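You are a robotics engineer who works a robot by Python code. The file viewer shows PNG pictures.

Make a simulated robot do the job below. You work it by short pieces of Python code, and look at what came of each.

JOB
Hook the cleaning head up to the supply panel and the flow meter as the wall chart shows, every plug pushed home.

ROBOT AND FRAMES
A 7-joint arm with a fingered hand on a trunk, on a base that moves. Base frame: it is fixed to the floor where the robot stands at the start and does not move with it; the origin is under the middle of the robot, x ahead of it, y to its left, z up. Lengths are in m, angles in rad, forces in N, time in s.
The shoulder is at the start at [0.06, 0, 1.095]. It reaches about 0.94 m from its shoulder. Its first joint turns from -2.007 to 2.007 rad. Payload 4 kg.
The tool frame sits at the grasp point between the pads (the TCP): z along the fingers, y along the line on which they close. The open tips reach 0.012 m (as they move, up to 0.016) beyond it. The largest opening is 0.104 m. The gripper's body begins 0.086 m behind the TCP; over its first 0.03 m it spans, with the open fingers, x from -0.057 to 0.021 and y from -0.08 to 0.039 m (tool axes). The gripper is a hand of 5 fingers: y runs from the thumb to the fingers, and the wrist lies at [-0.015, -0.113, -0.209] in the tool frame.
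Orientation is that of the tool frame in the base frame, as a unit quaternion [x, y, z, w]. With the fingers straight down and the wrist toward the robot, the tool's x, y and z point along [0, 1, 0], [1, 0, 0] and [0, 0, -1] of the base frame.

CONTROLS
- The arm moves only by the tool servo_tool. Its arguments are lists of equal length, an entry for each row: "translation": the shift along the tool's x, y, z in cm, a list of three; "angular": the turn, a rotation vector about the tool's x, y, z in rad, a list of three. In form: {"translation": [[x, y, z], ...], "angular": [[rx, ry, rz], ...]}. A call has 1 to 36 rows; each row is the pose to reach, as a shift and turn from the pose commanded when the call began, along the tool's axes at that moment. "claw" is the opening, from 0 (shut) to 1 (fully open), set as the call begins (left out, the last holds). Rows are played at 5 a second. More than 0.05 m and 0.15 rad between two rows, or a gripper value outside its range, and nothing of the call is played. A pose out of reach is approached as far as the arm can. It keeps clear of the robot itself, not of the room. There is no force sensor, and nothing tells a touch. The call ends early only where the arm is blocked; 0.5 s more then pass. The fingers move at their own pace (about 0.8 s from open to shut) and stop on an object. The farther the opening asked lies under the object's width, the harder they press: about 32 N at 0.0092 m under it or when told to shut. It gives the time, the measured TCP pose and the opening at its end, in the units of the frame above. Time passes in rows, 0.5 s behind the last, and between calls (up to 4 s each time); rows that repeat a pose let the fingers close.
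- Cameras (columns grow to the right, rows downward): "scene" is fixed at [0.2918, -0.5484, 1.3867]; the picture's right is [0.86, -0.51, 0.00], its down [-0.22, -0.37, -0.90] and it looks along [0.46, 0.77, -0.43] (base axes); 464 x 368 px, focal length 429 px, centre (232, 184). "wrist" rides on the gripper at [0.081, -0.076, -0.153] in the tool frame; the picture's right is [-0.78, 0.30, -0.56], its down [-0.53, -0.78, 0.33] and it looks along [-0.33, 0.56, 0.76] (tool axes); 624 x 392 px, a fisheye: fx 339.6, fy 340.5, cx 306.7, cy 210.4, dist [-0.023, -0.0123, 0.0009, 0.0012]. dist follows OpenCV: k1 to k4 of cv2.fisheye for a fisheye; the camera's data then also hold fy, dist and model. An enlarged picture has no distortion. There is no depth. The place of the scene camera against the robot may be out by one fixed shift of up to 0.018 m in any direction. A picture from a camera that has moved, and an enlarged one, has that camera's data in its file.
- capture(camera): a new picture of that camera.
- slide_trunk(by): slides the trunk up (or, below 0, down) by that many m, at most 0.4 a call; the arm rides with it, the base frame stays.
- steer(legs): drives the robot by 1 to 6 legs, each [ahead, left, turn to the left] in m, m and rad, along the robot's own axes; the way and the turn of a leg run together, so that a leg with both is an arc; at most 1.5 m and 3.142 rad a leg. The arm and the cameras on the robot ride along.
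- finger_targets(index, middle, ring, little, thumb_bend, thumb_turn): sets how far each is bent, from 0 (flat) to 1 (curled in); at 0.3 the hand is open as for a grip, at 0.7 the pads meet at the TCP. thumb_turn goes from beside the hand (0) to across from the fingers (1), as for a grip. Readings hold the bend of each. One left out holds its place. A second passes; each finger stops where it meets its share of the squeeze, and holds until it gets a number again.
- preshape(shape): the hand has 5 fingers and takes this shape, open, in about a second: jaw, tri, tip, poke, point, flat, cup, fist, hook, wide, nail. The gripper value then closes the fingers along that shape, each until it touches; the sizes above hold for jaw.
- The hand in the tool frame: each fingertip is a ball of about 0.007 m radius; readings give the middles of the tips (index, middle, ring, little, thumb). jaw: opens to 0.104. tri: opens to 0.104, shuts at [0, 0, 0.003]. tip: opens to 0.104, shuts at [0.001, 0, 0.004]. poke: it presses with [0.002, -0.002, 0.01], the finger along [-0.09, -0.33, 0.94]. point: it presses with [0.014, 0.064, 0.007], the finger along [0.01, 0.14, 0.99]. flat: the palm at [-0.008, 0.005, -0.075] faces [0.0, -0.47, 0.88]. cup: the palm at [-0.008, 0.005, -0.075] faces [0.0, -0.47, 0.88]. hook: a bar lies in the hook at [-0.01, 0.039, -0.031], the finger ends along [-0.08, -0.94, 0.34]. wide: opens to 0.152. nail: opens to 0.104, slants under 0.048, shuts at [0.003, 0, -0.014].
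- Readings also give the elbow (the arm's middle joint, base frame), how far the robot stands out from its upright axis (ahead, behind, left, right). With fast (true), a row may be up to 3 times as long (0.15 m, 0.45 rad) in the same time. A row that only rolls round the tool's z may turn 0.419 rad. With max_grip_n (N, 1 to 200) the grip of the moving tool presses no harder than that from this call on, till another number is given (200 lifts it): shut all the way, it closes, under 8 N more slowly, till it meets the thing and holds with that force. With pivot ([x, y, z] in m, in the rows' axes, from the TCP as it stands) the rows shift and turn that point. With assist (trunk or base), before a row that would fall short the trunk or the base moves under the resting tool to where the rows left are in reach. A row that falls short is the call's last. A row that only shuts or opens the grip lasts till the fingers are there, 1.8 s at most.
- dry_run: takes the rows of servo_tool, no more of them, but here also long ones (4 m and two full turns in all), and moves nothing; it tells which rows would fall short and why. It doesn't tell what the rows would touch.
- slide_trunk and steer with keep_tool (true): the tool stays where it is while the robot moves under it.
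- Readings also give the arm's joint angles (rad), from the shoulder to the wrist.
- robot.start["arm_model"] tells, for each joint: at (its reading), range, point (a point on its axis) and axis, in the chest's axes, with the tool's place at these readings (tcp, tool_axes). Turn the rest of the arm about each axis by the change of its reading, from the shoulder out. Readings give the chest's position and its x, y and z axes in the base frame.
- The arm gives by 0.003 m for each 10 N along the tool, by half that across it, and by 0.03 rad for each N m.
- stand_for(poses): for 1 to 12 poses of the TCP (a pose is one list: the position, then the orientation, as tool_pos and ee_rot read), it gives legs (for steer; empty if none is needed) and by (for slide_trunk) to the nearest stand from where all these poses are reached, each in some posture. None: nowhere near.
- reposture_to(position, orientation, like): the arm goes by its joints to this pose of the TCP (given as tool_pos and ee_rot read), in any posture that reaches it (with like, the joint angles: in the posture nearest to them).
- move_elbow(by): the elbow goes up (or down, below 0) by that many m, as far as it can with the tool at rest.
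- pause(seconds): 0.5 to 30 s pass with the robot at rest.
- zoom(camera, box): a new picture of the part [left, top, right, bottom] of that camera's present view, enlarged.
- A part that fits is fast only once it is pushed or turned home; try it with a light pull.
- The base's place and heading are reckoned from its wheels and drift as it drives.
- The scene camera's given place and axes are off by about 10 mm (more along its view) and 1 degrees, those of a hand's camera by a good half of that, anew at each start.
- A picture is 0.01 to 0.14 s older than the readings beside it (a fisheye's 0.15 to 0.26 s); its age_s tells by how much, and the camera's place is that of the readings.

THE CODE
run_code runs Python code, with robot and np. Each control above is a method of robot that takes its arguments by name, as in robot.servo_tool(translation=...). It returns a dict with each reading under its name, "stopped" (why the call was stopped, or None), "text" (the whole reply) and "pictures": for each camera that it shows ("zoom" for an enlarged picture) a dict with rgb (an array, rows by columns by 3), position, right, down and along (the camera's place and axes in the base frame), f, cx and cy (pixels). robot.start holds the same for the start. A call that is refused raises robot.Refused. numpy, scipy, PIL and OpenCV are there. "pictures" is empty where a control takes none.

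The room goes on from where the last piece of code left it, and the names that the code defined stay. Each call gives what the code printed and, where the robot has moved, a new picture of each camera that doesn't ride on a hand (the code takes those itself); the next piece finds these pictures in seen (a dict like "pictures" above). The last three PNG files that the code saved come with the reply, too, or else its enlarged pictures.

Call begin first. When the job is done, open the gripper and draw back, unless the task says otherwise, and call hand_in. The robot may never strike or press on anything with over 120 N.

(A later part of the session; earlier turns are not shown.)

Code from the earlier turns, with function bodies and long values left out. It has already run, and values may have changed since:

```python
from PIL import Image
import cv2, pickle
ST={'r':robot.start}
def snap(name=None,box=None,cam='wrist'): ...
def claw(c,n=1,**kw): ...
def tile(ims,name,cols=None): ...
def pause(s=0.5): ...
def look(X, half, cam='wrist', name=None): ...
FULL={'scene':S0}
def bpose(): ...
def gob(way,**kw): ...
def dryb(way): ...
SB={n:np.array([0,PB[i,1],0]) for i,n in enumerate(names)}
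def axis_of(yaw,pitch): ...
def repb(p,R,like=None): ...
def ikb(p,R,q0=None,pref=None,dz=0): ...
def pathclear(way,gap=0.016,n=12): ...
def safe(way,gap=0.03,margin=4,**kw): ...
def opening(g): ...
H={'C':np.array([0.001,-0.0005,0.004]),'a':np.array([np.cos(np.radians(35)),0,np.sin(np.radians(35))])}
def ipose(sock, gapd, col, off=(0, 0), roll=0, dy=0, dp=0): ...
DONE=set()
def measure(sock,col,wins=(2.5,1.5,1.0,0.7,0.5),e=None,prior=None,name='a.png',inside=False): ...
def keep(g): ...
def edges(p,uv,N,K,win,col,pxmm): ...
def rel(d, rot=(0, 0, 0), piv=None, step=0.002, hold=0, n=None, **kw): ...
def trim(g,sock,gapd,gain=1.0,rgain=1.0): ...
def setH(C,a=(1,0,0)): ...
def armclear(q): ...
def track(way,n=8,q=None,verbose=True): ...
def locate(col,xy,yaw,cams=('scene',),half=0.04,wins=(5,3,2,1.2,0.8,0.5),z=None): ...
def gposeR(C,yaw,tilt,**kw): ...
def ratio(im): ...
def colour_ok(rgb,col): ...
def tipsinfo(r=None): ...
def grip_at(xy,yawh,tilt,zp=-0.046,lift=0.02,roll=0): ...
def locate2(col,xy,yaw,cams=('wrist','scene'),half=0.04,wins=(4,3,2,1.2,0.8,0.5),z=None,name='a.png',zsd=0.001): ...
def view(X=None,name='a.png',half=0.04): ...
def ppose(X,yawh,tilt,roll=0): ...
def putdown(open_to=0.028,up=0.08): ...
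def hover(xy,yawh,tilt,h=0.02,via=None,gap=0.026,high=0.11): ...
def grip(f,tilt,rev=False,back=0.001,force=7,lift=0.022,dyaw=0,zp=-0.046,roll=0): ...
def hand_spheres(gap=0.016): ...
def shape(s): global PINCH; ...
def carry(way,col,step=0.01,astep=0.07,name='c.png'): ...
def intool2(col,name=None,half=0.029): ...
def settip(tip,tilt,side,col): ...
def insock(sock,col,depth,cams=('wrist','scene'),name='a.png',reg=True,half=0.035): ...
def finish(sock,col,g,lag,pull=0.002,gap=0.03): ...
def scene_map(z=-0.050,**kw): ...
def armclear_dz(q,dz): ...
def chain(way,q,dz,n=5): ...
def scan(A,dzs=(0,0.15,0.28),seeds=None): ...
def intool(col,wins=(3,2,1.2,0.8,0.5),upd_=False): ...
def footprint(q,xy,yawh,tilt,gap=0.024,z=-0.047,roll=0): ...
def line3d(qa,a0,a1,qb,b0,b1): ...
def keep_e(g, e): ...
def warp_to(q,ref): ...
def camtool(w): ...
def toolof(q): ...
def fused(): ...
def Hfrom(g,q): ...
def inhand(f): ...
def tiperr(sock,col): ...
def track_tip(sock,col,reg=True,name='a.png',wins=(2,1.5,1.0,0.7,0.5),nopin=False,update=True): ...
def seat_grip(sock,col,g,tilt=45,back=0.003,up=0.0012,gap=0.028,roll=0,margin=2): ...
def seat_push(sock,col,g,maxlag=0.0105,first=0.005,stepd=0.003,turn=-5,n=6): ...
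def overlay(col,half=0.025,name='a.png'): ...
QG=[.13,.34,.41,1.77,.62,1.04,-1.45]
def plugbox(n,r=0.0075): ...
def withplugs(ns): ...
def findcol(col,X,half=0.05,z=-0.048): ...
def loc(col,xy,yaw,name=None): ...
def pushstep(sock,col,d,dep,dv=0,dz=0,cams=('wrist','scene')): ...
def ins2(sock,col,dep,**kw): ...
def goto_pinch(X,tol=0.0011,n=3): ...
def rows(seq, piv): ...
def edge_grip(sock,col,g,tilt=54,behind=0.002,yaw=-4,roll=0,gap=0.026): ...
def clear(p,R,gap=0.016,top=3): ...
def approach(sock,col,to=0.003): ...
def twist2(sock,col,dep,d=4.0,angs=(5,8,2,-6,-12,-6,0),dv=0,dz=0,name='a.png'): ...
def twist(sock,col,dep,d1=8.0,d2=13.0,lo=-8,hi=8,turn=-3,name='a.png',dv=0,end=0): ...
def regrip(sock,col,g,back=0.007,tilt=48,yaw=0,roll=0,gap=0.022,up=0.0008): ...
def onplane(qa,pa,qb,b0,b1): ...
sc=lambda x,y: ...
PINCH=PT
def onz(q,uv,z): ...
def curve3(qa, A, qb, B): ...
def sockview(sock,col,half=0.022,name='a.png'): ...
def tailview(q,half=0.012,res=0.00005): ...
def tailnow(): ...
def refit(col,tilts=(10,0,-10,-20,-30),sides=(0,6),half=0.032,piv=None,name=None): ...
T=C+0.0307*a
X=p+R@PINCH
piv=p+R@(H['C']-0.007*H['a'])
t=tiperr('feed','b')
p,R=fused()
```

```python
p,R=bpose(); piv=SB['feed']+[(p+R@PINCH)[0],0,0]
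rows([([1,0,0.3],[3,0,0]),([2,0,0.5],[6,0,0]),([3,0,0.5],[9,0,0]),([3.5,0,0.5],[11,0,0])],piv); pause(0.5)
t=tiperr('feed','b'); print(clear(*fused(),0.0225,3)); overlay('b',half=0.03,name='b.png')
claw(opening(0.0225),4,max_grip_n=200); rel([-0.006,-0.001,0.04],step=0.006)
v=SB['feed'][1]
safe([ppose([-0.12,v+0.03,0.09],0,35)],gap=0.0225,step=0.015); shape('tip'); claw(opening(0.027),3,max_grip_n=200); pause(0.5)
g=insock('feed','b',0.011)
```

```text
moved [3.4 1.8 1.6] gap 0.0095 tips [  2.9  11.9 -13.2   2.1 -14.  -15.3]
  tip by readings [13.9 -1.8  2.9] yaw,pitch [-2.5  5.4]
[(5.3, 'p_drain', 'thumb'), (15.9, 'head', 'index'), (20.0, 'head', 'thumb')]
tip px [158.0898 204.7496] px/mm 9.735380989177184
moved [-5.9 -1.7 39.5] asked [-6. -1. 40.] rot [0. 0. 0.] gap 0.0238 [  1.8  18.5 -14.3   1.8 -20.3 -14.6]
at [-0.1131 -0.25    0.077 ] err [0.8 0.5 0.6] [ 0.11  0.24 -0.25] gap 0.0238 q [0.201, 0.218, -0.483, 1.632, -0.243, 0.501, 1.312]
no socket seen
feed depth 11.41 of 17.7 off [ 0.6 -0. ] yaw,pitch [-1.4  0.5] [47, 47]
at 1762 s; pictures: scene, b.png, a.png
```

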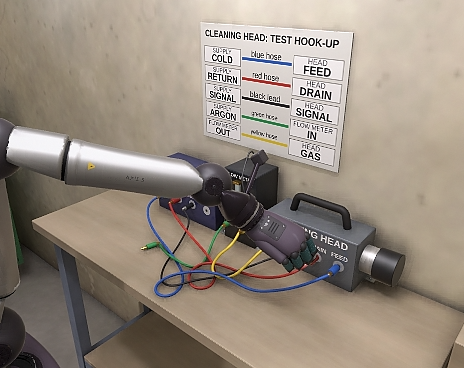

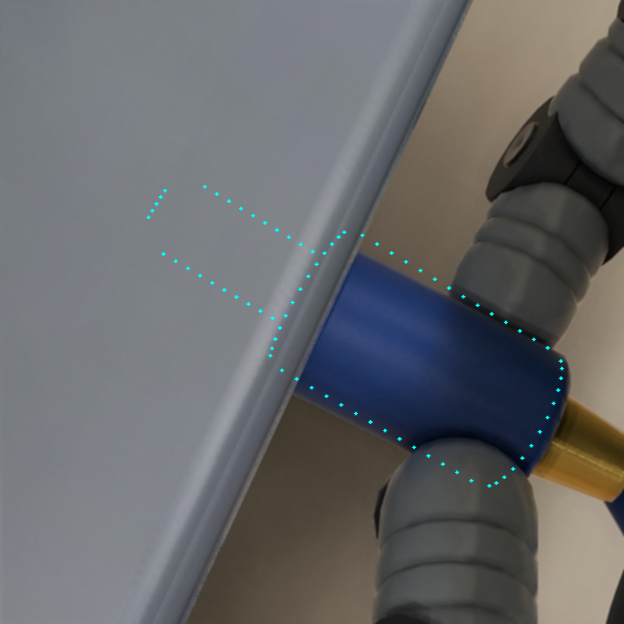

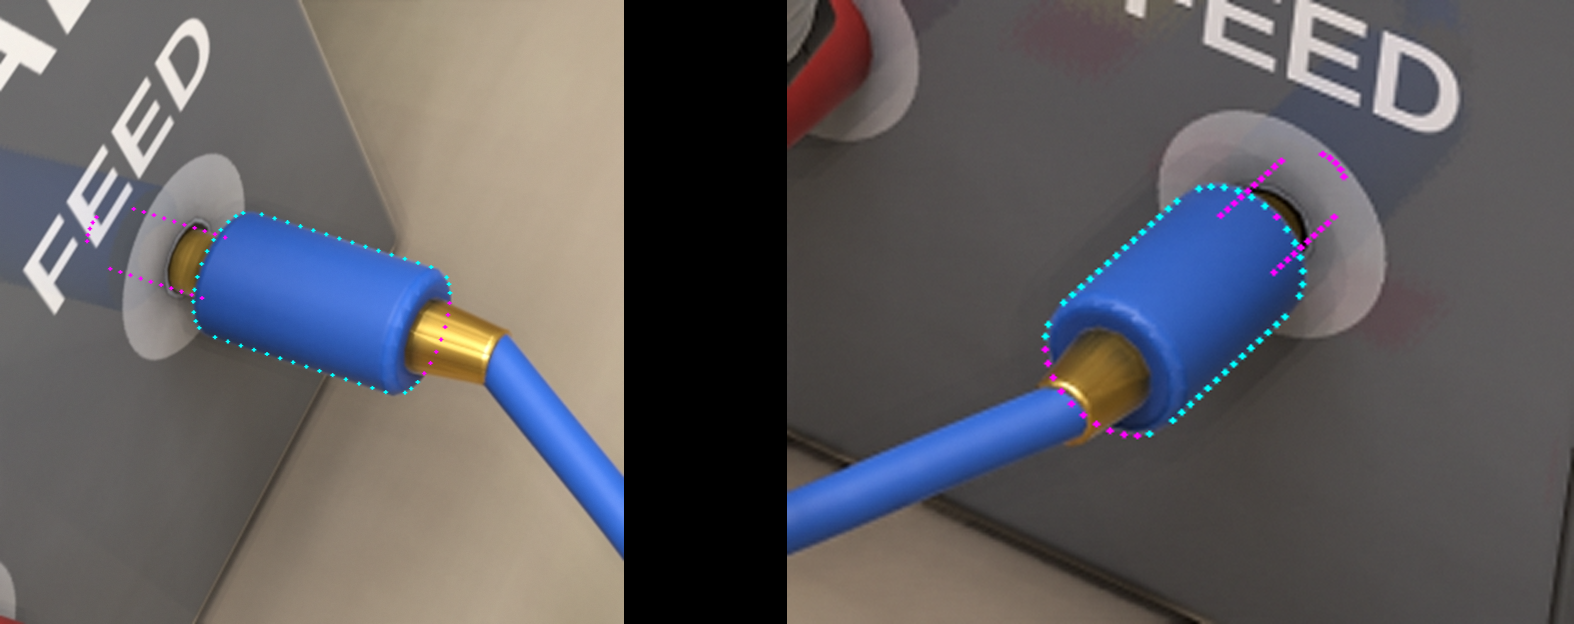

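```python
g['C'][1:]=SB['feed'][1:]+(g['C']-SB['feed'])[1:]*0.5
claw(opening(0.029),2)
seat_grip('feed','b',g,back=0.006,up=0.0004,gap=0.029,tilt=47)
PS={'lag':0}
g=twist('feed','b',0.015,lo=-10,hi=6,d1=8,d2=12,turn=-3,dv=0.5)
```

```text
moved [ 4.5  1.  -8.3] asked [ 3.6 -0.3 -7.9] rot [0. 0. 0.] gap 0.0254 [  0.9  20.6   4.1  -0.2 -22.6   3.3]
pinch-plug [-6.4 -0.4  1. ] q [0.283, 0.501, -0.426, 1.59, -0.059, 0.103, 1.358]
closed gap 0.0065 tips [  0.7  11.5   4.2   0.1 -11.4   1.8]
moved [7.8 0.4 0.3] gap 0.0072 tips [  0.7  11.5   4.2  -3.4 -12.2   2. ]
no socket seen
feed depth 17.26 of 17.7 off [-1.1  0.6] yaw,pitch [ 0.8 -1.1] [36]
lag 4.5 pinch [-18.   -0.2   1.2] gap 0.0072 tips [  0.7  11.5   4.2  -2.6 -12.1   2.8] [0.155, 0.55, -0.569, 1.555, -0.056, 0.148, 1.457]
at 1773 s; pictures: scene, a.png
```

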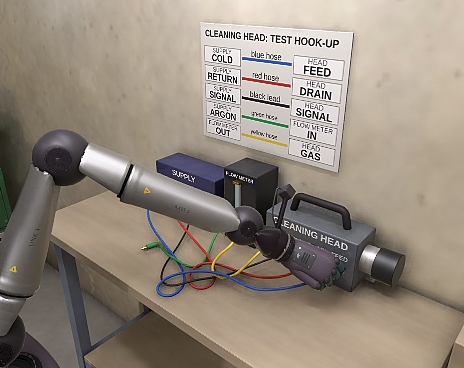

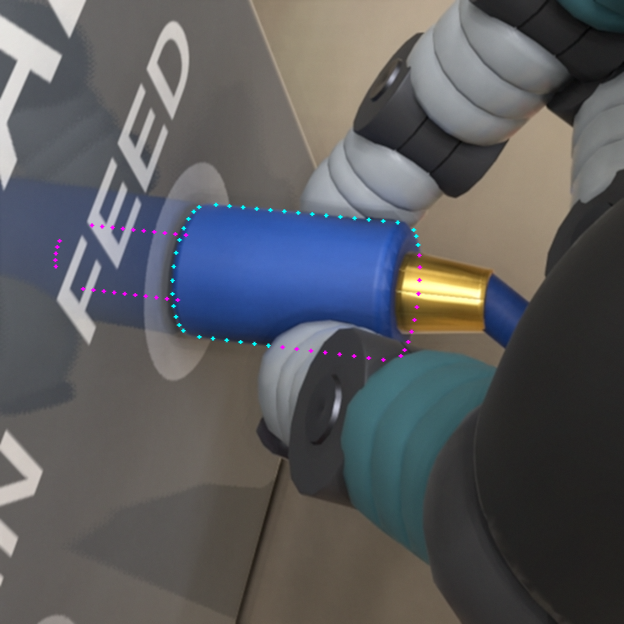

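```python
g=twist2('feed','b',0.018,d=3,angs=(4,6,0,-6,-3,0),name='b.png')
g=finish('feed','b',g,PS['lag'],gap=0.028); withplugs(DONE)
safe([ppose([-0.15,-0.16,0.12],0,35)],gap=0.028,step=0.015); pause(0.6)
gs=[insock(s,c,0.018,name=None) for s,c in (('feed','b'),('drain','r'))]
tile([cv2.resize(x['ov'][1],(600,476),interpolation=cv2.INTER_CUBIC) for x in gs]+[cv2.resize(x['ov'][0],(476,476)) for x in gs],'a.png',2); print(DONE,ST['r']['joint angles'])
m=scene_map(v0=-0.40,v1=0.45,res=0.0006); Image.fromarray(m).save('m.png')
```

```text
moved [2.1 0.5 0. ] gap 0.0071 tips [  0.7  11.5   4.2  -1.6 -12.2   1.9]
no socket seen
feed depth 19.19 of 17.7 off [-0.5  0.3] yaw,pitch [ 0.  -0.4] [35]
lag 5.3 pinch [-15.7   0.2   0.7] gap 0.0071 tips [  0.7  11.5   4.2  -1.6 -12.2   1.9]
moved [-2.3 -0.3 -1.1] asked [-7.3  0.   0. ] rot [-0.1 -0.1  0.6] gap 0.0071 [  0.7  11.5   4.2   0.4 -12.7   2. ]
no socket seen
feed depth 17.56 of 17.7 off [ 0.5 -0.4] yaw,pitch [-0.6 -0.2] [35]
moved [-13.1   1.3  39.4] asked [-12.   0.  40.] rot [ 0.  -0.2  0.2] gap 0.0306 [  0.2  21.3   3.7  -0.3 -21.8   2. ]
at [-0.1508 -0.1589  0.1224] err [1.9 1.1 0. ] [ 0.05 -0.12 -0.25] gap 0.0306 q [-0.202, -0.063, -0.625, 1.772, -0.623, 0.719, 1.67]
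no socket seen
feed depth 18.25 of 17.7 off [0.6 0.1] yaw,pitch [-1.  -0.5] [47, 47]
no socket seen
drain depth 18.16 of 17.7 off [ 0.4 -0.1] yaw,pitch [-0.9  0.2] [47, 47]
{'ret', 'out', 'hsig', 'gas', 'feed', 'ssig', 'in', 'drain', 'cold'} [-0.201, -0.063, -0.627, 1.768, -0.618, 0.721, 1.665]
at 1784 s; pictures: scene, b.png, a.png, m.png
```

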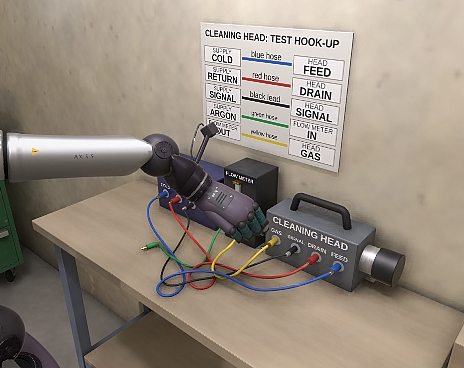

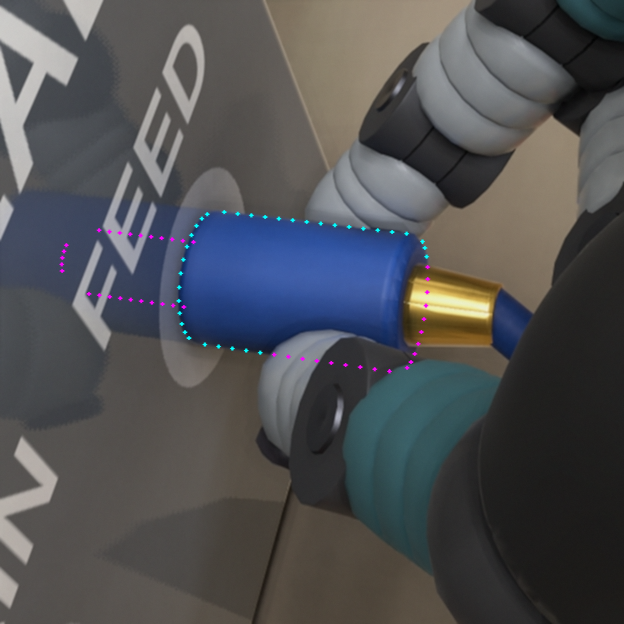

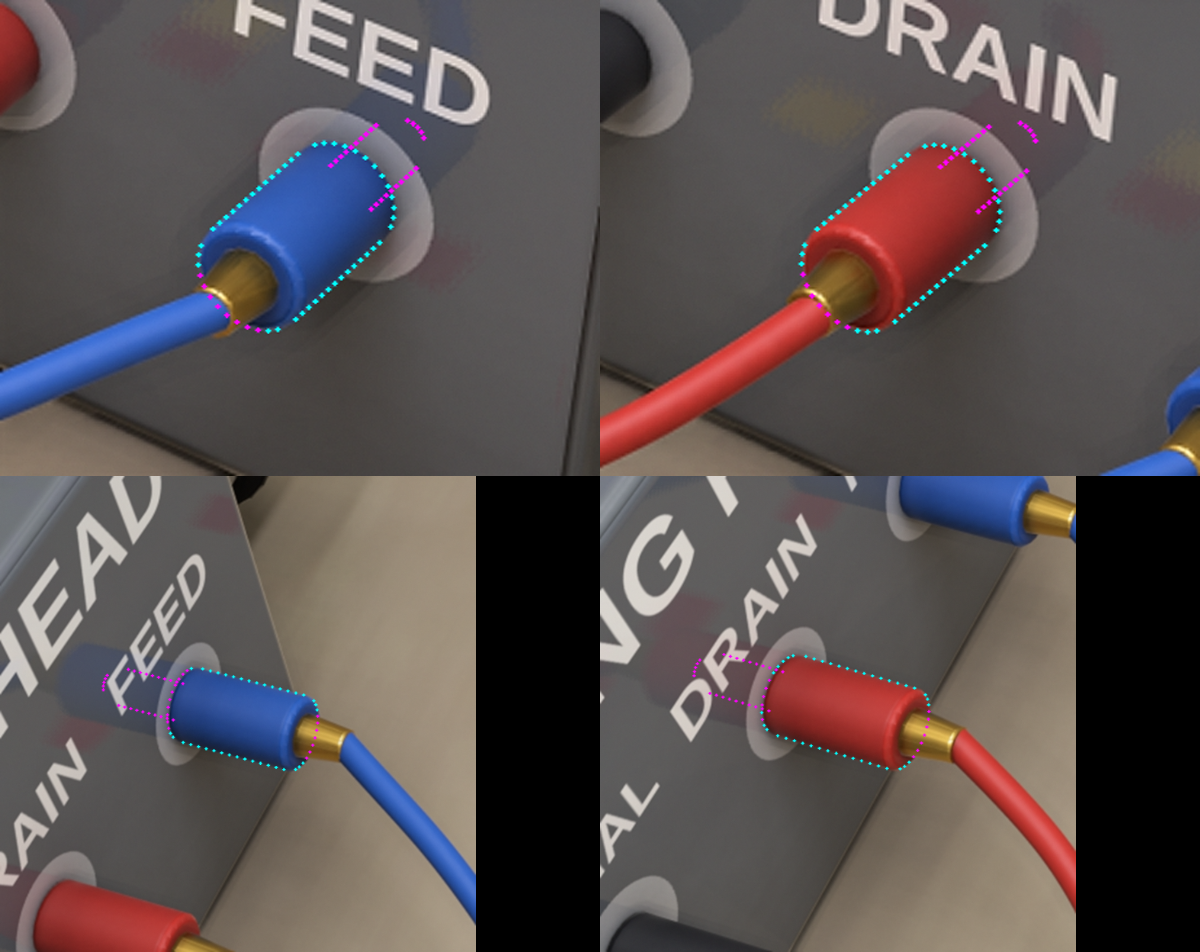

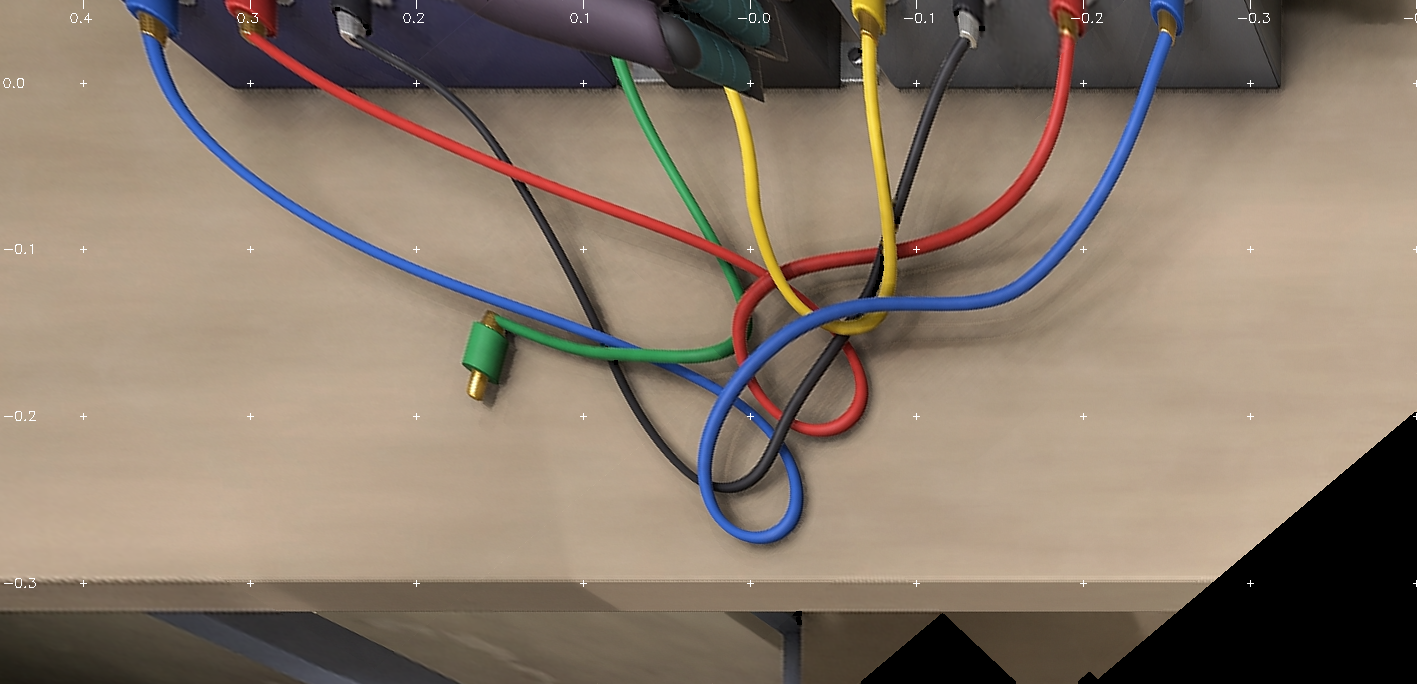

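```python
safe([ppose([-0.16,-0.08,0.15],10,22)],gap=0.028,step=0.02)
B=ppose([-0.16,-0.04,0.18],30,16); Q=np.array([0.3,-0.1,0.1,1.6,-0.3,1.1,1.0]); q1=ikb(*B,Q,Q); print(q1)
repb(*B,like=q1[0]); shape('nail'); claw(opening(0.026),2,max_grip_n=200)
way=[ppose([-0.17,0.08,0.10],70,16),ppose([-0.17,0.14,0.05],110,16)]
print(dryb(way),pathclear(way,0.026)); print(dryb(way+[ppose([-0.165,0.155,0.02],155,16),ppose([-0.16,0.16,-0.046],160,16)]))
safe(way,gap=0.026,step=0.02,astep=0.1); pause(0.6)
FULL['wrist']=snap('w.png'); qw=look(np.array([-0.15,0.15,-0.047]),0.07,'wrist','a.png'); qs=look(np.array([-0.15,0.14,-0.047]),0.08,'scene','s.png')
```

```text
at [-0.1633 -0.0795  0.1529] err [-1.3  0.8 -0. ] [0.04 0.   0.3 ] gap 0.0306 q [-0.293, -0.115, -0.499, 1.651, -0.59, 1.061, 1.452]
(array([ 0.324 , -0.1157,  0.0635,  1.5573, -0.3044,  1.072 ,  0.938 ]), np.float64(1.0680283113443435e-05), np.float64(0.19848634330030995))
repost None [0.6613, 0.1619, 1.0168] [0.307, -0.113, 0.049, 1.555, -0.307, 1.072, 0.937]
every row is in reach (96.6, 'table', 'index')
every row is in reach
at [-0.1681  0.061   0.1043] err [  2.1 -80.3  69.1] [ -0.02   0.02 -47.5 ] gap 0.0253 q [1.161, -0.307, 0.766, 1.85, 0.471, 0.862, 0.038]
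at 1796 s; pictures: scene, w.png, a.png, s.png
```

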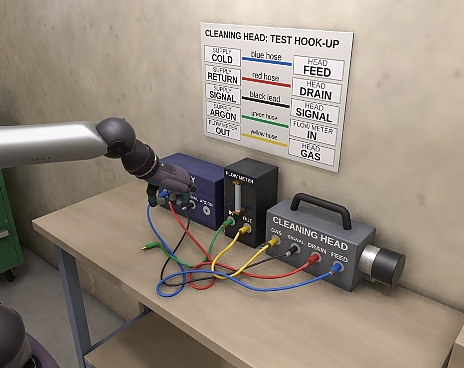

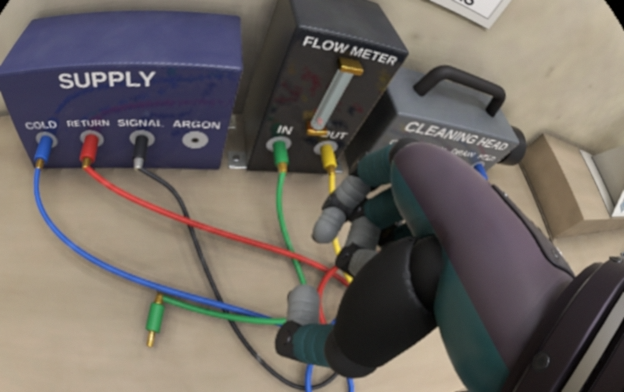

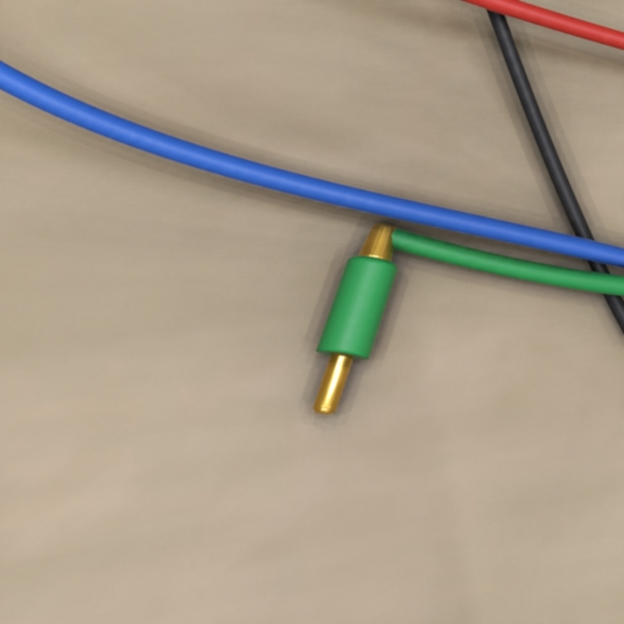

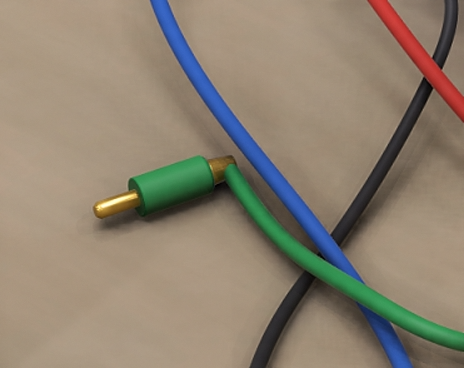

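```python
print(ST['r']['stopped'])
t_=onz(qw,(383,226),-0.048); p_=onz(qw,(323,410),-0.048); c_=onz(qw,(357,306),-0.048); yw=np.degrees(np.arctan2(*(p_-t_)[[1,0]])); print(t_,p_,c_,yw)
f=locate2('g',c_[:2],yw,half=0.035,name=None); yw=np.degrees(f['yaw'])%360
print('green'); curve3(qw,[(420,243),(470,258),(540,273),(610,285)],qs,[(231,170),(250,203),(280,237),(320,268),(370,300),(420,330),(463,348)])
print('blue'); curve3(qw,[(100,122),(200,165),(300,192),(400,211),(500,232),(600,252)],qs,[(160,0),(178,50),(210,100),(250,155),(290,207),(330,255),(370,310),(400,365)])
xy=f['C'][:2]-0.004*axis_of(f['yaw'],0)[:2]
tile([footprint(qw,xy,yw+4,16,gap=0.025),footprint(qw,xy,yw-8,16,gap=0.025)],'a.png')
q=np.array(QG)
for X,y,t in [([-0.17,0.13,0.10],150,16),(np.r_[xy,-0.047],yw,16),([-0.165,0.15,0.0],140,16),([-0.155,0.14,0.015],100,16),([-0.14,0.13,0.02],60,16),([-0.13,0.12,0.02],20,16),([-0.12,0.115,0.02],-15,16),([-0.03,0.115,0],3,16)]:
    res=ikb(*ppose(X,y,t),q,q); q=res[0]; print('  ',np.round(X,3),y,np.round(q,2),np.round(res[1],4))
```

```text
None
[-0.1403  0.1489 -0.048 ] [-0.1892  0.1613 -0.048 ] [-0.1627  0.1546 -0.048 ] 165.7247846777941
plug [-0.1635  0.1546 -0.0475] [165.3   0.3] [71, 72] [-0.5  0.4  0.9  0.2]
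green
   (420, 243) 0.0 [-0.144   0.139  -0.0579]
   (470, 258) 0.0 [-0.1507  0.1245 -0.0541]
   (540, 273) 0.0 [-0.1578  0.1041 -0.0514]
   (610, 285) 0.1 [-0.1643  0.0836 -0.0469]
blue
   (100, 122) 0.0 [-0.1087  0.2205 -0.0356]
   (200, 165) 0.0 [-0.1238  0.1944 -0.0315]
   (300, 192) 0.1 [-0.1315  0.1701 -0.0369]
   (400, 211) 0.0 [-0.1366  0.1443 -0.0463]
   (500, 232) 0.1 [-0.1442  0.1158 -0.0513]
   (600, 252) 0.0 [-0.152   0.0851 -0.0564]
   [-0.17  0.13  0.1 ] 150 [ 0.41  0.23  0.21  1.47  0.65  1.49 -1.23] 0.0001
   [-0.16   0.154 -0.047] 165.28494461044085 [ 0.35  0.47  0.27  1.6   0.58  1.3  -1.55] 0.0
   [-0.165  0.15   0.   ] 140 [ 0.38  0.25  0.21  1.75  0.71  1.13 -1.27] 0.0
   [-0.155  0.14   0.015] 100 [ 0.36  0.02  0.22  1.96  0.66  0.7  -0.64] 0.0001
   [-0.14  0.13  0.02] 60 [ 0.43 -0.06  0.5   2.01 -0.26  0.52  0.88] 0.0006
   [-0.13  0.12  0.02] 20 [ 0.17  0.11  0.5   1.86 -0.82  1.05  2.01] 0.0002
   [-0.12   0.115  0.02 ] -15 [-0.01  0.35  0.42  1.58 -0.79  1.54  2.5 ] 0.0001
   [-0.03   0.115  0.   ] 3 [ 0.03  0.5   0.43  1.44 -0.93  1.33  2.23] 0.0
at 1796 s; pictures: a.png
```

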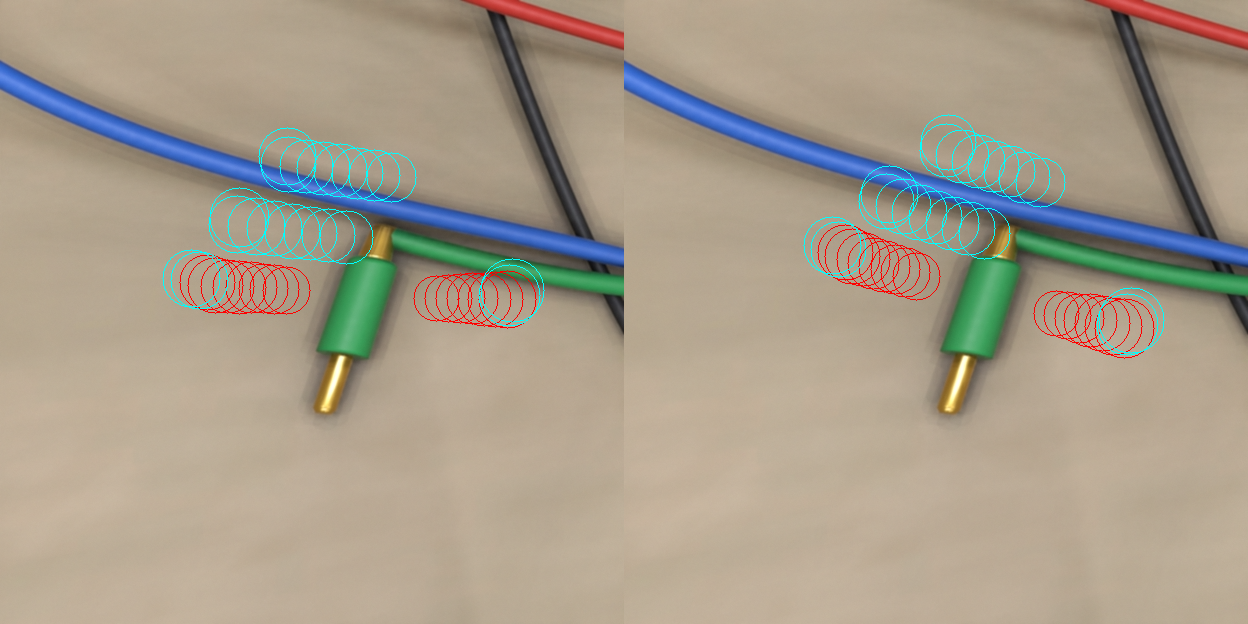

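```python
B=ppose([-0.17,0.12,0.13],150,16); q1=ikb(*B,np.array(QG),np.array(QG)); print(q1, [n for n in ('fk','FK','fkb','fkin') if n in globals()])
repb(*B,like=q1[0]); print(ST['r']['joint angles'],bpose()[0])
hover(xy,163,16,h=0.03,gap=0.025,high=0.08)
f=locate2('g',f['C'][:2],165,cams=('wrist',),half=0.035,name=None)
qw=look(np.r_[xy,-0.047],0.055); xy=f['C'][:2]-0.004*axis_of(f['yaw'],0)[:2]
tile([f['ov'][0],footprint(qw,xy,163,16,gap=0.025)],'a.png'); snap('w.png');
```

```text
(array([ 0.4258,  0.2283,  0.2059,  1.388 ,  0.6477,  1.5739, -1.1937]), np.float64(7.984311745363277e-05), np.float64(0.4331892170596503)) ['fk']
Traceback (most recent call last):
  File "code309", line 3, in <module>
    repb(*B,like=q1[0]); print(ST['r']['joint angles'],bpose()[0])
    ~~~~^^^^^^^^^^^^^^^
  File "code23", line 7, in repb
    return repost(b2r(p),REG['R']@R,like)
  File "code15", line 3, in repost
    r=upd(robot.reposture_to(position=list(map(float,p)),orientation=Rot.from_matrix(R).as_quat().tolist(),like=list(map(float,like))))
          ~~~~~~~~~~~~~~~~~~^^^^^^^^^^^^^^^^^^^^^^^^^^^^^^^^^^^^^^^^^^^^^^^^^^^^^^^^^^^^^^^^^^^^^^^^^^^^^^^^^^^^^^^^^^^^^^^^^^^^^^^^^^
Refused: it found no way there; nothing moved
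at 1796 s; pictures: scene
```

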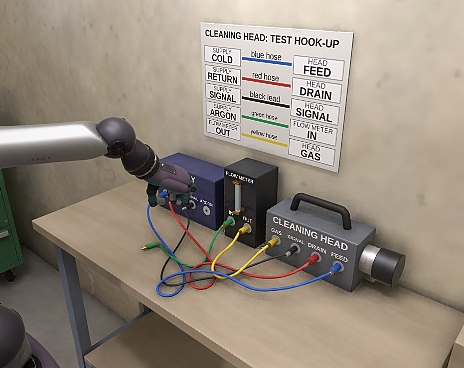

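```python
print(ST['r']['elbow'])
for X,y,t in [([-0.13,0.06,0.12],62,10),([-0.12,0.10,0.13],80,8),([-0.13,0.10,0.12],100,10)]:
    w=[ppose(X,y,t)]; print(X,y,dryb(w)[:100],pathclear(w,0.026))
safe([ppose([-0.125,0.07,0.12],62,8)],gap=0.026,step=0.015); print(ST['r']['elbow'])
B=ppose([-0.13,0.11,0.13],110,10); q1=ikb(*B,np.array([0.36,0.1,0.2,1.6,0.6,1.1,-0.7]),np.array([0.36,0.1,0.2,1.6,0.6,1.1,-0.7])); print(q1,clear(*B,0.026))
repb(*B,like=q1[0]); print(ST['r']['joint angles'],bpose()[0])
```

```text
[0.1511, 0.2448, 1.1547]
[-0.13, 0.06, 0.12] 62 every row is in reach (67.4, 'tube', 'index')
[-0.12, 0.1, 0.13] 80 every row is in reach (72.2, 'fm', 'index')
[-0.13, 0.1, 0.12] 100 every row is in reach (84.1, 'fm', 'ring')
at [-0.1263  0.0671  0.1058] err [-1.3 -2.1  0.7] [ 0.28  0.3  -0.15] gap 0.0253 q [1.171, -0.099, 1.04, 1.688, -0.044, 0.86, 0.449]
[0.1983, 0.1923, 1.1683]
(array([ 0.3727,  0.0514,  0.1774,  1.5685,  0.5049,  1.0712, -0.6352]), np.float64(1.6979156368932008e-05), np.float64(0.365518236795946)) [(85.3, 'fm', 'ring'), (86.1, 'fm', 'little'), (91.2, 'supply', 'mid')]
repost None [0.6448, 0.3156, 0.9498] [0.539, 0.052, 0.353, 1.573, 0.494, 1.065, -0.632]
[0.539, 0.052, 0.353, 1.573, 0.494, 1.065, -0.632] [-0.1294  0.1095  0.1162]
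at 1799 s; pictures: scene
```

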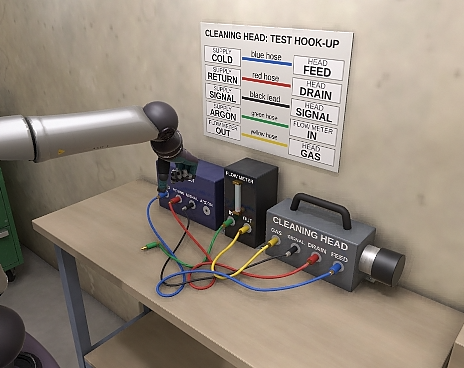

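```python
hover(xy,163,16,h=0.03,gap=0.025,high=0.08,via=[ppose([-0.15,0.135,0.09],140,14)])
f=locate2('g',f['C'][:2],165,cams=('wrist',),half=0.035,name=None)
qw=look(np.r_[xy,-0.047],0.055); xy=f['C'][:2]-0.004*axis_of(f['yaw'],0)[:2]
tile([f['ov'][0],footprint(qw,xy,163,16,gap=0.025)],'a.png'); snap('w.png'); print(clear(*ppose(np.r_[xy,-0.047],163,16),0.025,8))
```

```text
at [-0.1598  0.1533 -0.0313] err [ 1.  -1.  -0.5] [ 0.31  0.24 -0.23] gap 0.0253 q [0.503, 0.445, 0.452, 1.58, 0.524, 1.304, -1.438]
plug [-0.165   0.1542 -0.0476] [165.3   0.1] [59] [-0.  0.]
[(-0.4, 'table', 'index'), (-0.0, 'table', 'thumb'), (6.4, 'table', 'mid'), (7.2, 'table', 'ring'), (14.8, 'table', 'little'), (44.3, 'p_ssig', 'little'), (56.7, 'p_ssig', 'ring'), (60.5, 'tube', 'wrist')]
at 1803 s; pictures: scene, a.png, w.png
```

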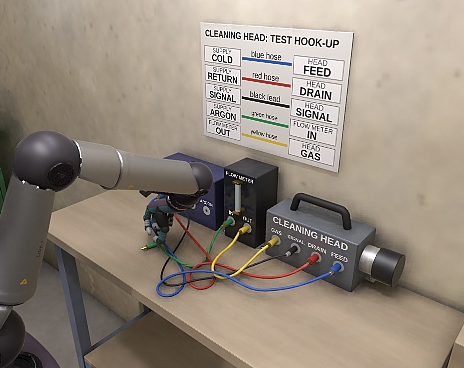

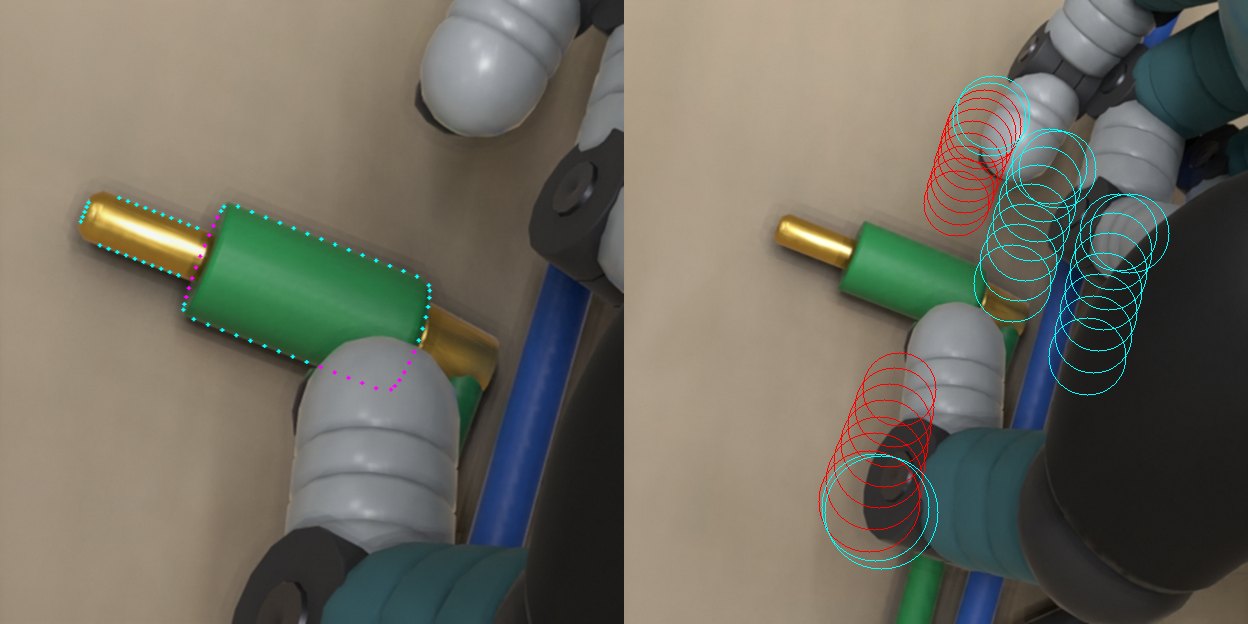

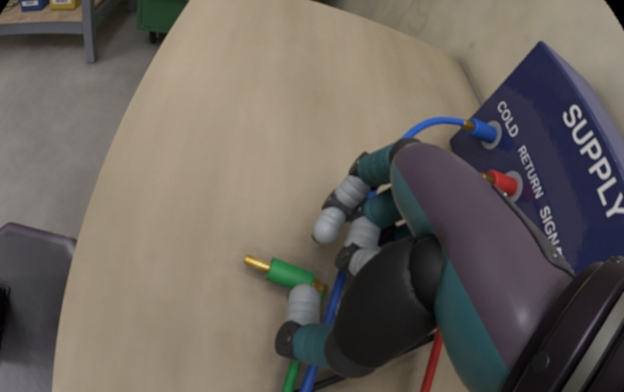

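```python
yw=np.degrees(f['yaw'])%360; xy=f['C'][:2]-0.006*axis_of(f['yaw'],0)[:2]
gob(ppose(np.r_[xy,-0.038],yw-3,17),step=0.006,astep=0.06); pause(0.5)
f=locate2('g',f['C'][:2],yw,cams=('wrist',),half=0.035,name=None)
p,R=toolof(f['ims'][0]); X=p+R@PINCH; d=np.r_[f['C'][:2]-0.006*axis_of(f['yaw'],0)[:2],-0.048]-X; print('d',d)
rel(d,step=0.003); pause(0.5); pp,RR=fused(); print(pp+RR@PINCH)
claw(0,5,max_grip_n=12); print('closed',tipsinfo())
f2=locate2('g',f['C'][:2],yw,cams=('wrist',),half=0.035,name=None)
p,R=toolof(f2['ims'][0]); H['C'],H['a']=R.T@(f2['C']-p),R.T@f2['a']; print(H)
rel([-0.012,0.003,0.004],step=0.003); rel([-0.003,0,0.02],step=0.005); pause(0.5)
g=refit('g',tilts=(17,10),sides=(0,5))
tile([f2['ov'][0],g['ov'][0]],'a.png'); snap('w.png'); snap('s.png',[110,170,290,313],'scene');
```

```text
at [-0.1619  0.1537 -0.0549] err [-1.3  0.3 -2.1] [-0.09 -0.07  0.03] gap 0.0253 q [0.497, 0.475, 0.449, 1.611, 0.522, 1.255, -1.454]
plug [-0.1646  0.1545 -0.0476] [165.2  -0. ] [68] [ 0. -0.]
d [ 0.0018 -0.0004 -0.0078]
moved [ 2.4  0.9 -4.8] asked [ 1.8 -0.4 -7.8] rot [0. 0. 0.] gap 0.0253 [  1.3  20.1 -14.3   1.7 -21.1 -15.2]
[-0.1584  0.1548 -0.0457]
closed gap 0.0082 tips [  4.   10.  -14.7   3.2 -12.5 -15.1]
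plug [-0.1645  0.1548 -0.0476] [167.9  -0. ] [59] [ 0. -0.]
{'C': array([ 0.0077, -0.002 , -0.0117]), 'a': array([ 0.9521, -0.0958,  0.2905])}
moved [-11.4   3.9   1.8] asked [-12.   3.   4.] rot [0. 0. 0.] gap 0.0074 [  2.4  10.4 -12.9   3.2 -13.6 -15.3]
moved [-3.3 -1.1 21. ] asked [-3.  0. 20.] rot [-0.   0.  -0.1] gap 0.0074 [  2.4  10.4 -12.9   3.2 -13.6 -15.3]
in hand [  6.9  -1.3 -10.2] tilt 15.9 side -5.1 world yaw,pitch [167.4   1. ] [61] t 1811.4
at 1811 s; pictures: scene, a.png, w.png, s.png
```

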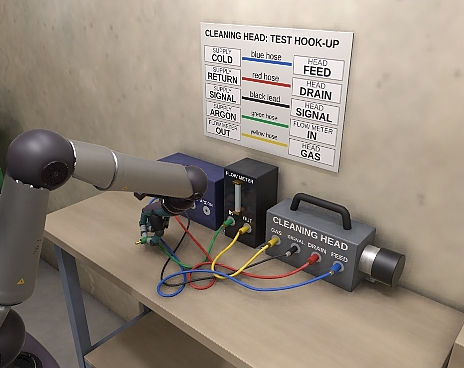

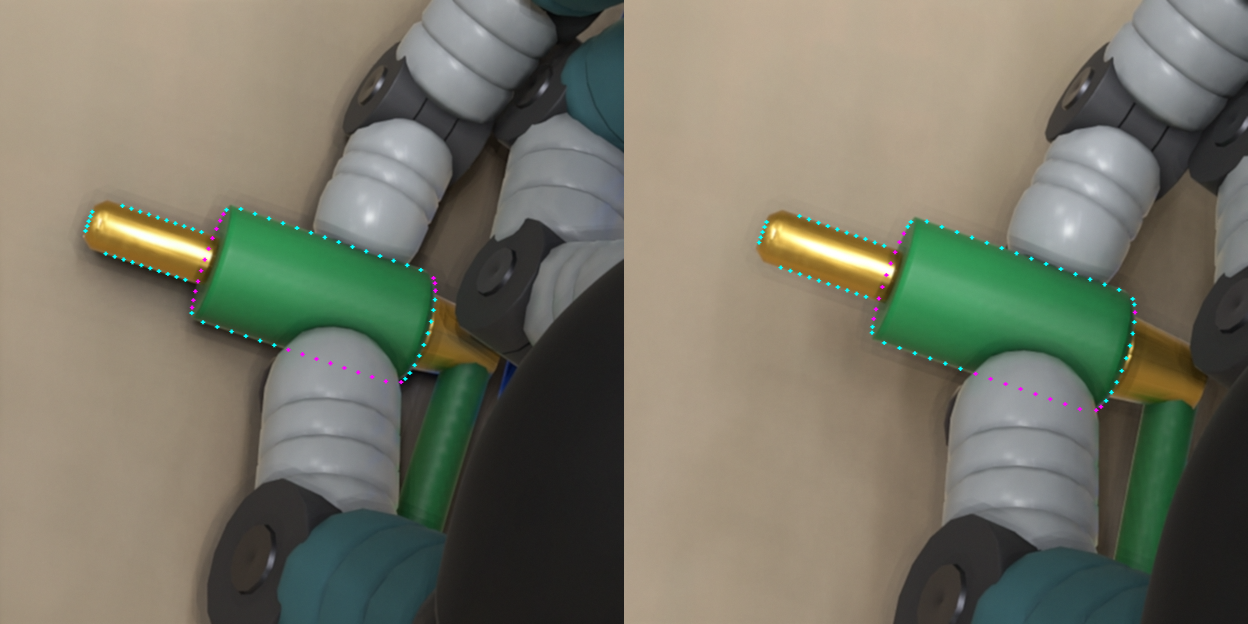

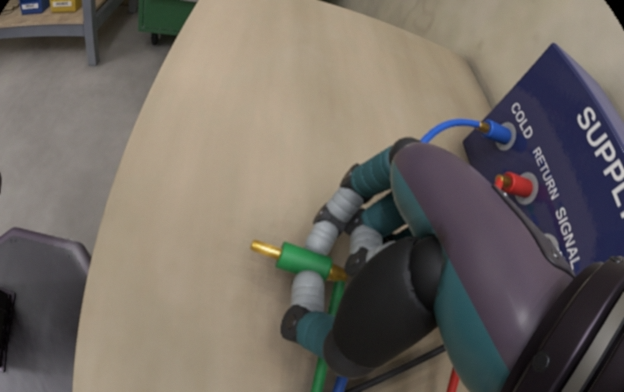

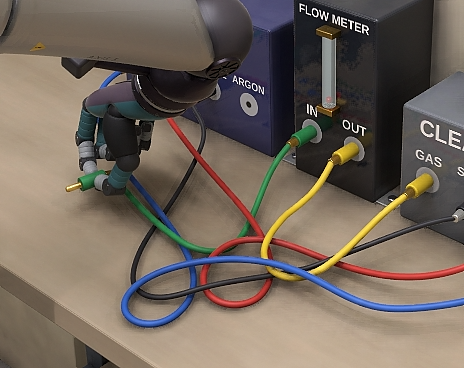

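```python
for roll in (-5,0,5,10,15):
    A=ipose('argon',-0.008,'g',roll=roll); print(roll,clear(*A,0.008,4),clear(*A,0.020,2))
W=[[ppose([-0.17,0.155,0.0],135,16)],[ppose([-0.155,0.145,0.015],100,16)],[ppose([-0.14,0.135,0.02],60,16)],[ppose([-0.13,0.125,0.02],20,16)],[ppose([-0.12,0.115,0.015],-17,16,3)]]
for i in range(len(W)): print(i,dryb(sum(W[:i+1],[]))[:120])
print(pathclear(sum(W,[]),0.01))
```

```text
-5 [(7.9, 'p_ssig', 'thumb'), (15.9, 'supply', 'thumb'), (19.2, 'supply', 'index'), (29.0, 'fm', 'index')] [(2.0, 'p_ssig', 'thumb'), (15.4, 'supply', 'thumb')]
0 [(9.2, 'p_ssig', 'thumb'), (15.9, 'supply', 'thumb'), (19.2, 'supply', 'index'), (27.7, 'fm', 'index')] [(3.7, 'p_ssig', 'thumb'), (15.4, 'supply', 'thumb')]
5 [(11.0, 'p_ssig', 'thumb'), (15.9, 'supply', 'thumb'), (19.2, 'supply', 'index'), (26.7, 'fm', 'index')] [(5.9, 'p_ssig', 'thumb'), (15.4, 'supply', 'thumb')]
10 [(13.1, 'p_ssig', 'thumb'), (15.9, 'supply', 'thumb'), (19.2, 'supply', 'index'), (26.0, 'fm', 'index')] [(8.6, 'p_ssig', 'thumb'), (15.4, 'supply', 'thumb')]
15 [(15.4, 'p_ssig', 'thumb'), (15.9, 'supply', 'thumb'), (19.2, 'supply', 'index'), (25.5, 'fm', 'index')] [(11.5, 'p_ssig', 'thumb'), (15.4, 'supply', 'thumb')]
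0 every row is in reach
1 every row is in reach
2 every row is in reach
3 every row is in reach
4 every row is in reach
(26.1, 'table', 'index')
at 1811 s; pictures: scene
```

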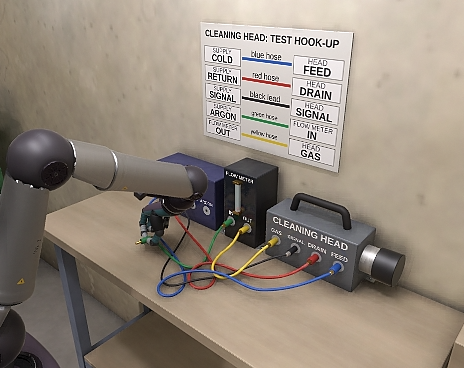

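```python
ov=[]
for w in W[:3]:
    safe(w,gap=0.01,step=0.008,astep=0.08); pause(0.5); g=refit('g',tilts=(16,8),sides=(-4,3)); ov.append(cv2.resize(g['ov'][0],(480,480),interpolation=cv2.INTER_AREA))
    if g['n'][0]<40: break
tile(ov,'a.png'); snap('w.png'); snap('s.png',[110,170,290,313],'scene');
```

```text
at [-0.1717  0.157  -0.0166] err [-0.9  0.9 -1.8] [-0.03 -0.16  0.  ] gap 0.0074 q [0.546, 0.208, 0.407, 1.82, 0.696, 1.035, -1.192]
in hand [ 6.8 -1.2 -9.9] tilt 13.8 side -6.2 world yaw,pitch [141.5   2.2] [61] t 1813.6
at [-0.156   0.1464  0.0021] err [-1.1  0.   1.9] [0.08 0.02 0.01] gap 0.0074 q [0.497, 0.016, 0.37, 1.962, 0.651, 0.691, -0.621]
in hand [ 6.8 -1.2 -9.8] tilt 12.8 side -7.0 world yaw,pitch [107.    3.3] [61] t 1816.2
at [-0.1367  0.1361  0.005 ] err [ 2.3  0.1 -0.2] [ 0.22 -0.36 -0.33] gap 0.0074 q [0.515, -0.052, 0.6, 2.012, -0.288, 0.51, 0.92]
in hand [ 6.8 -1.2 -9.7] tilt 14.6 side -6.0 world yaw,pitch [65.9  1.6] [62] t 1819.1
at 1819 s; pictures: scene, a.png, w.png, s.png
```

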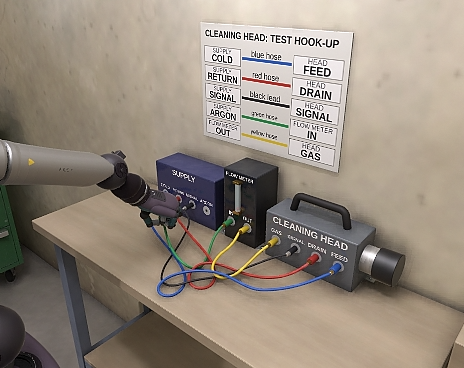

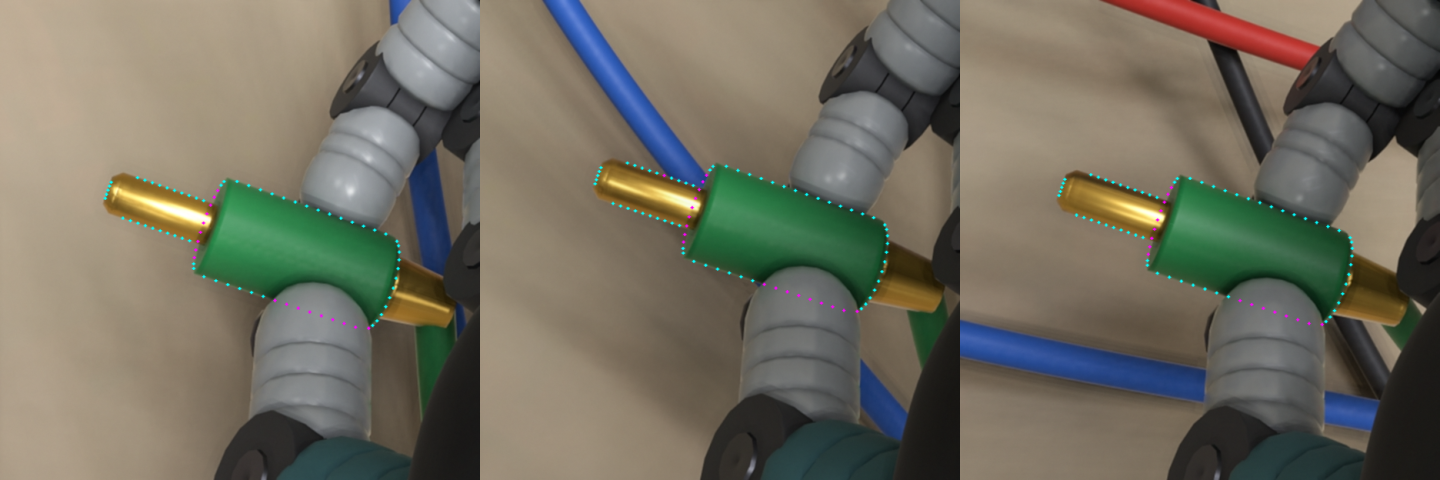

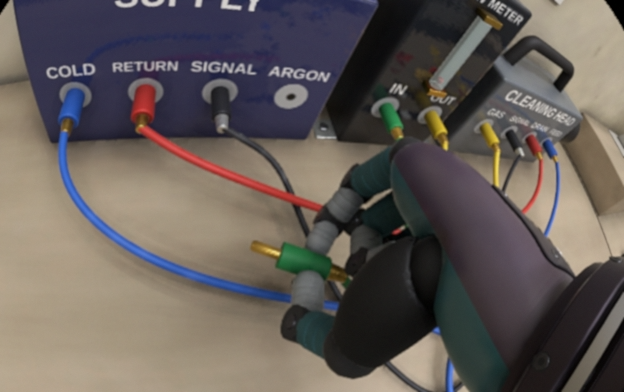

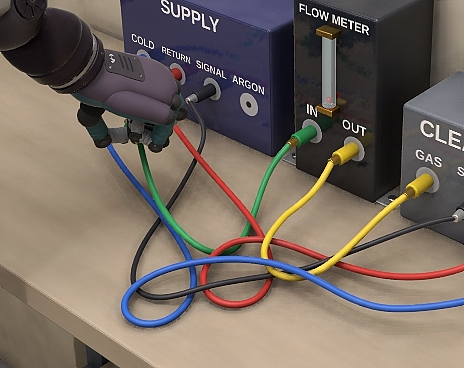

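```python
safe(W[3]+[ppose([-0.10,0.115,0.012],-20,16,3)],gap=0.01,step=0.008,astep=0.08); pause(0.5); g=refit('g',tilts=(16,8),sides=(-6,1))
g=measure('argon','g',wins=(2.5,2.0,1.5,1.0,0.7,0.5),name='m.png'); snap('s.png',[110,170,290,313],'scene');
```

```text
at [-0.1012  0.1152 -0.0028] err [-2.6  0.2  0. ] [-0.42  0.09  0.16] gap 0.0074 q [0.195, 0.466, 0.693, 1.499, -0.864, 1.625, 2.611]
in hand [ 6.8 -1.2 -9.5] tilt 13.3 side -6.4 world yaw,pitch [-13.5   3. ] [51] t 1823.9
reg ['argon'] [-0.64  0.08 -0.24  0.08  0.46 -0.06] 0.01
tip-socket mm [-69.49  -8.22   9.28] yaw,pitch [-15.6  -2.1] [54, 22] sd [0.05 0.06 0.13] [0.2 0.4] | in hand [  6.4  -1.9 -10.6] 18.3 -4.1
at 1824 s; pictures: scene, m.png, s.png
```

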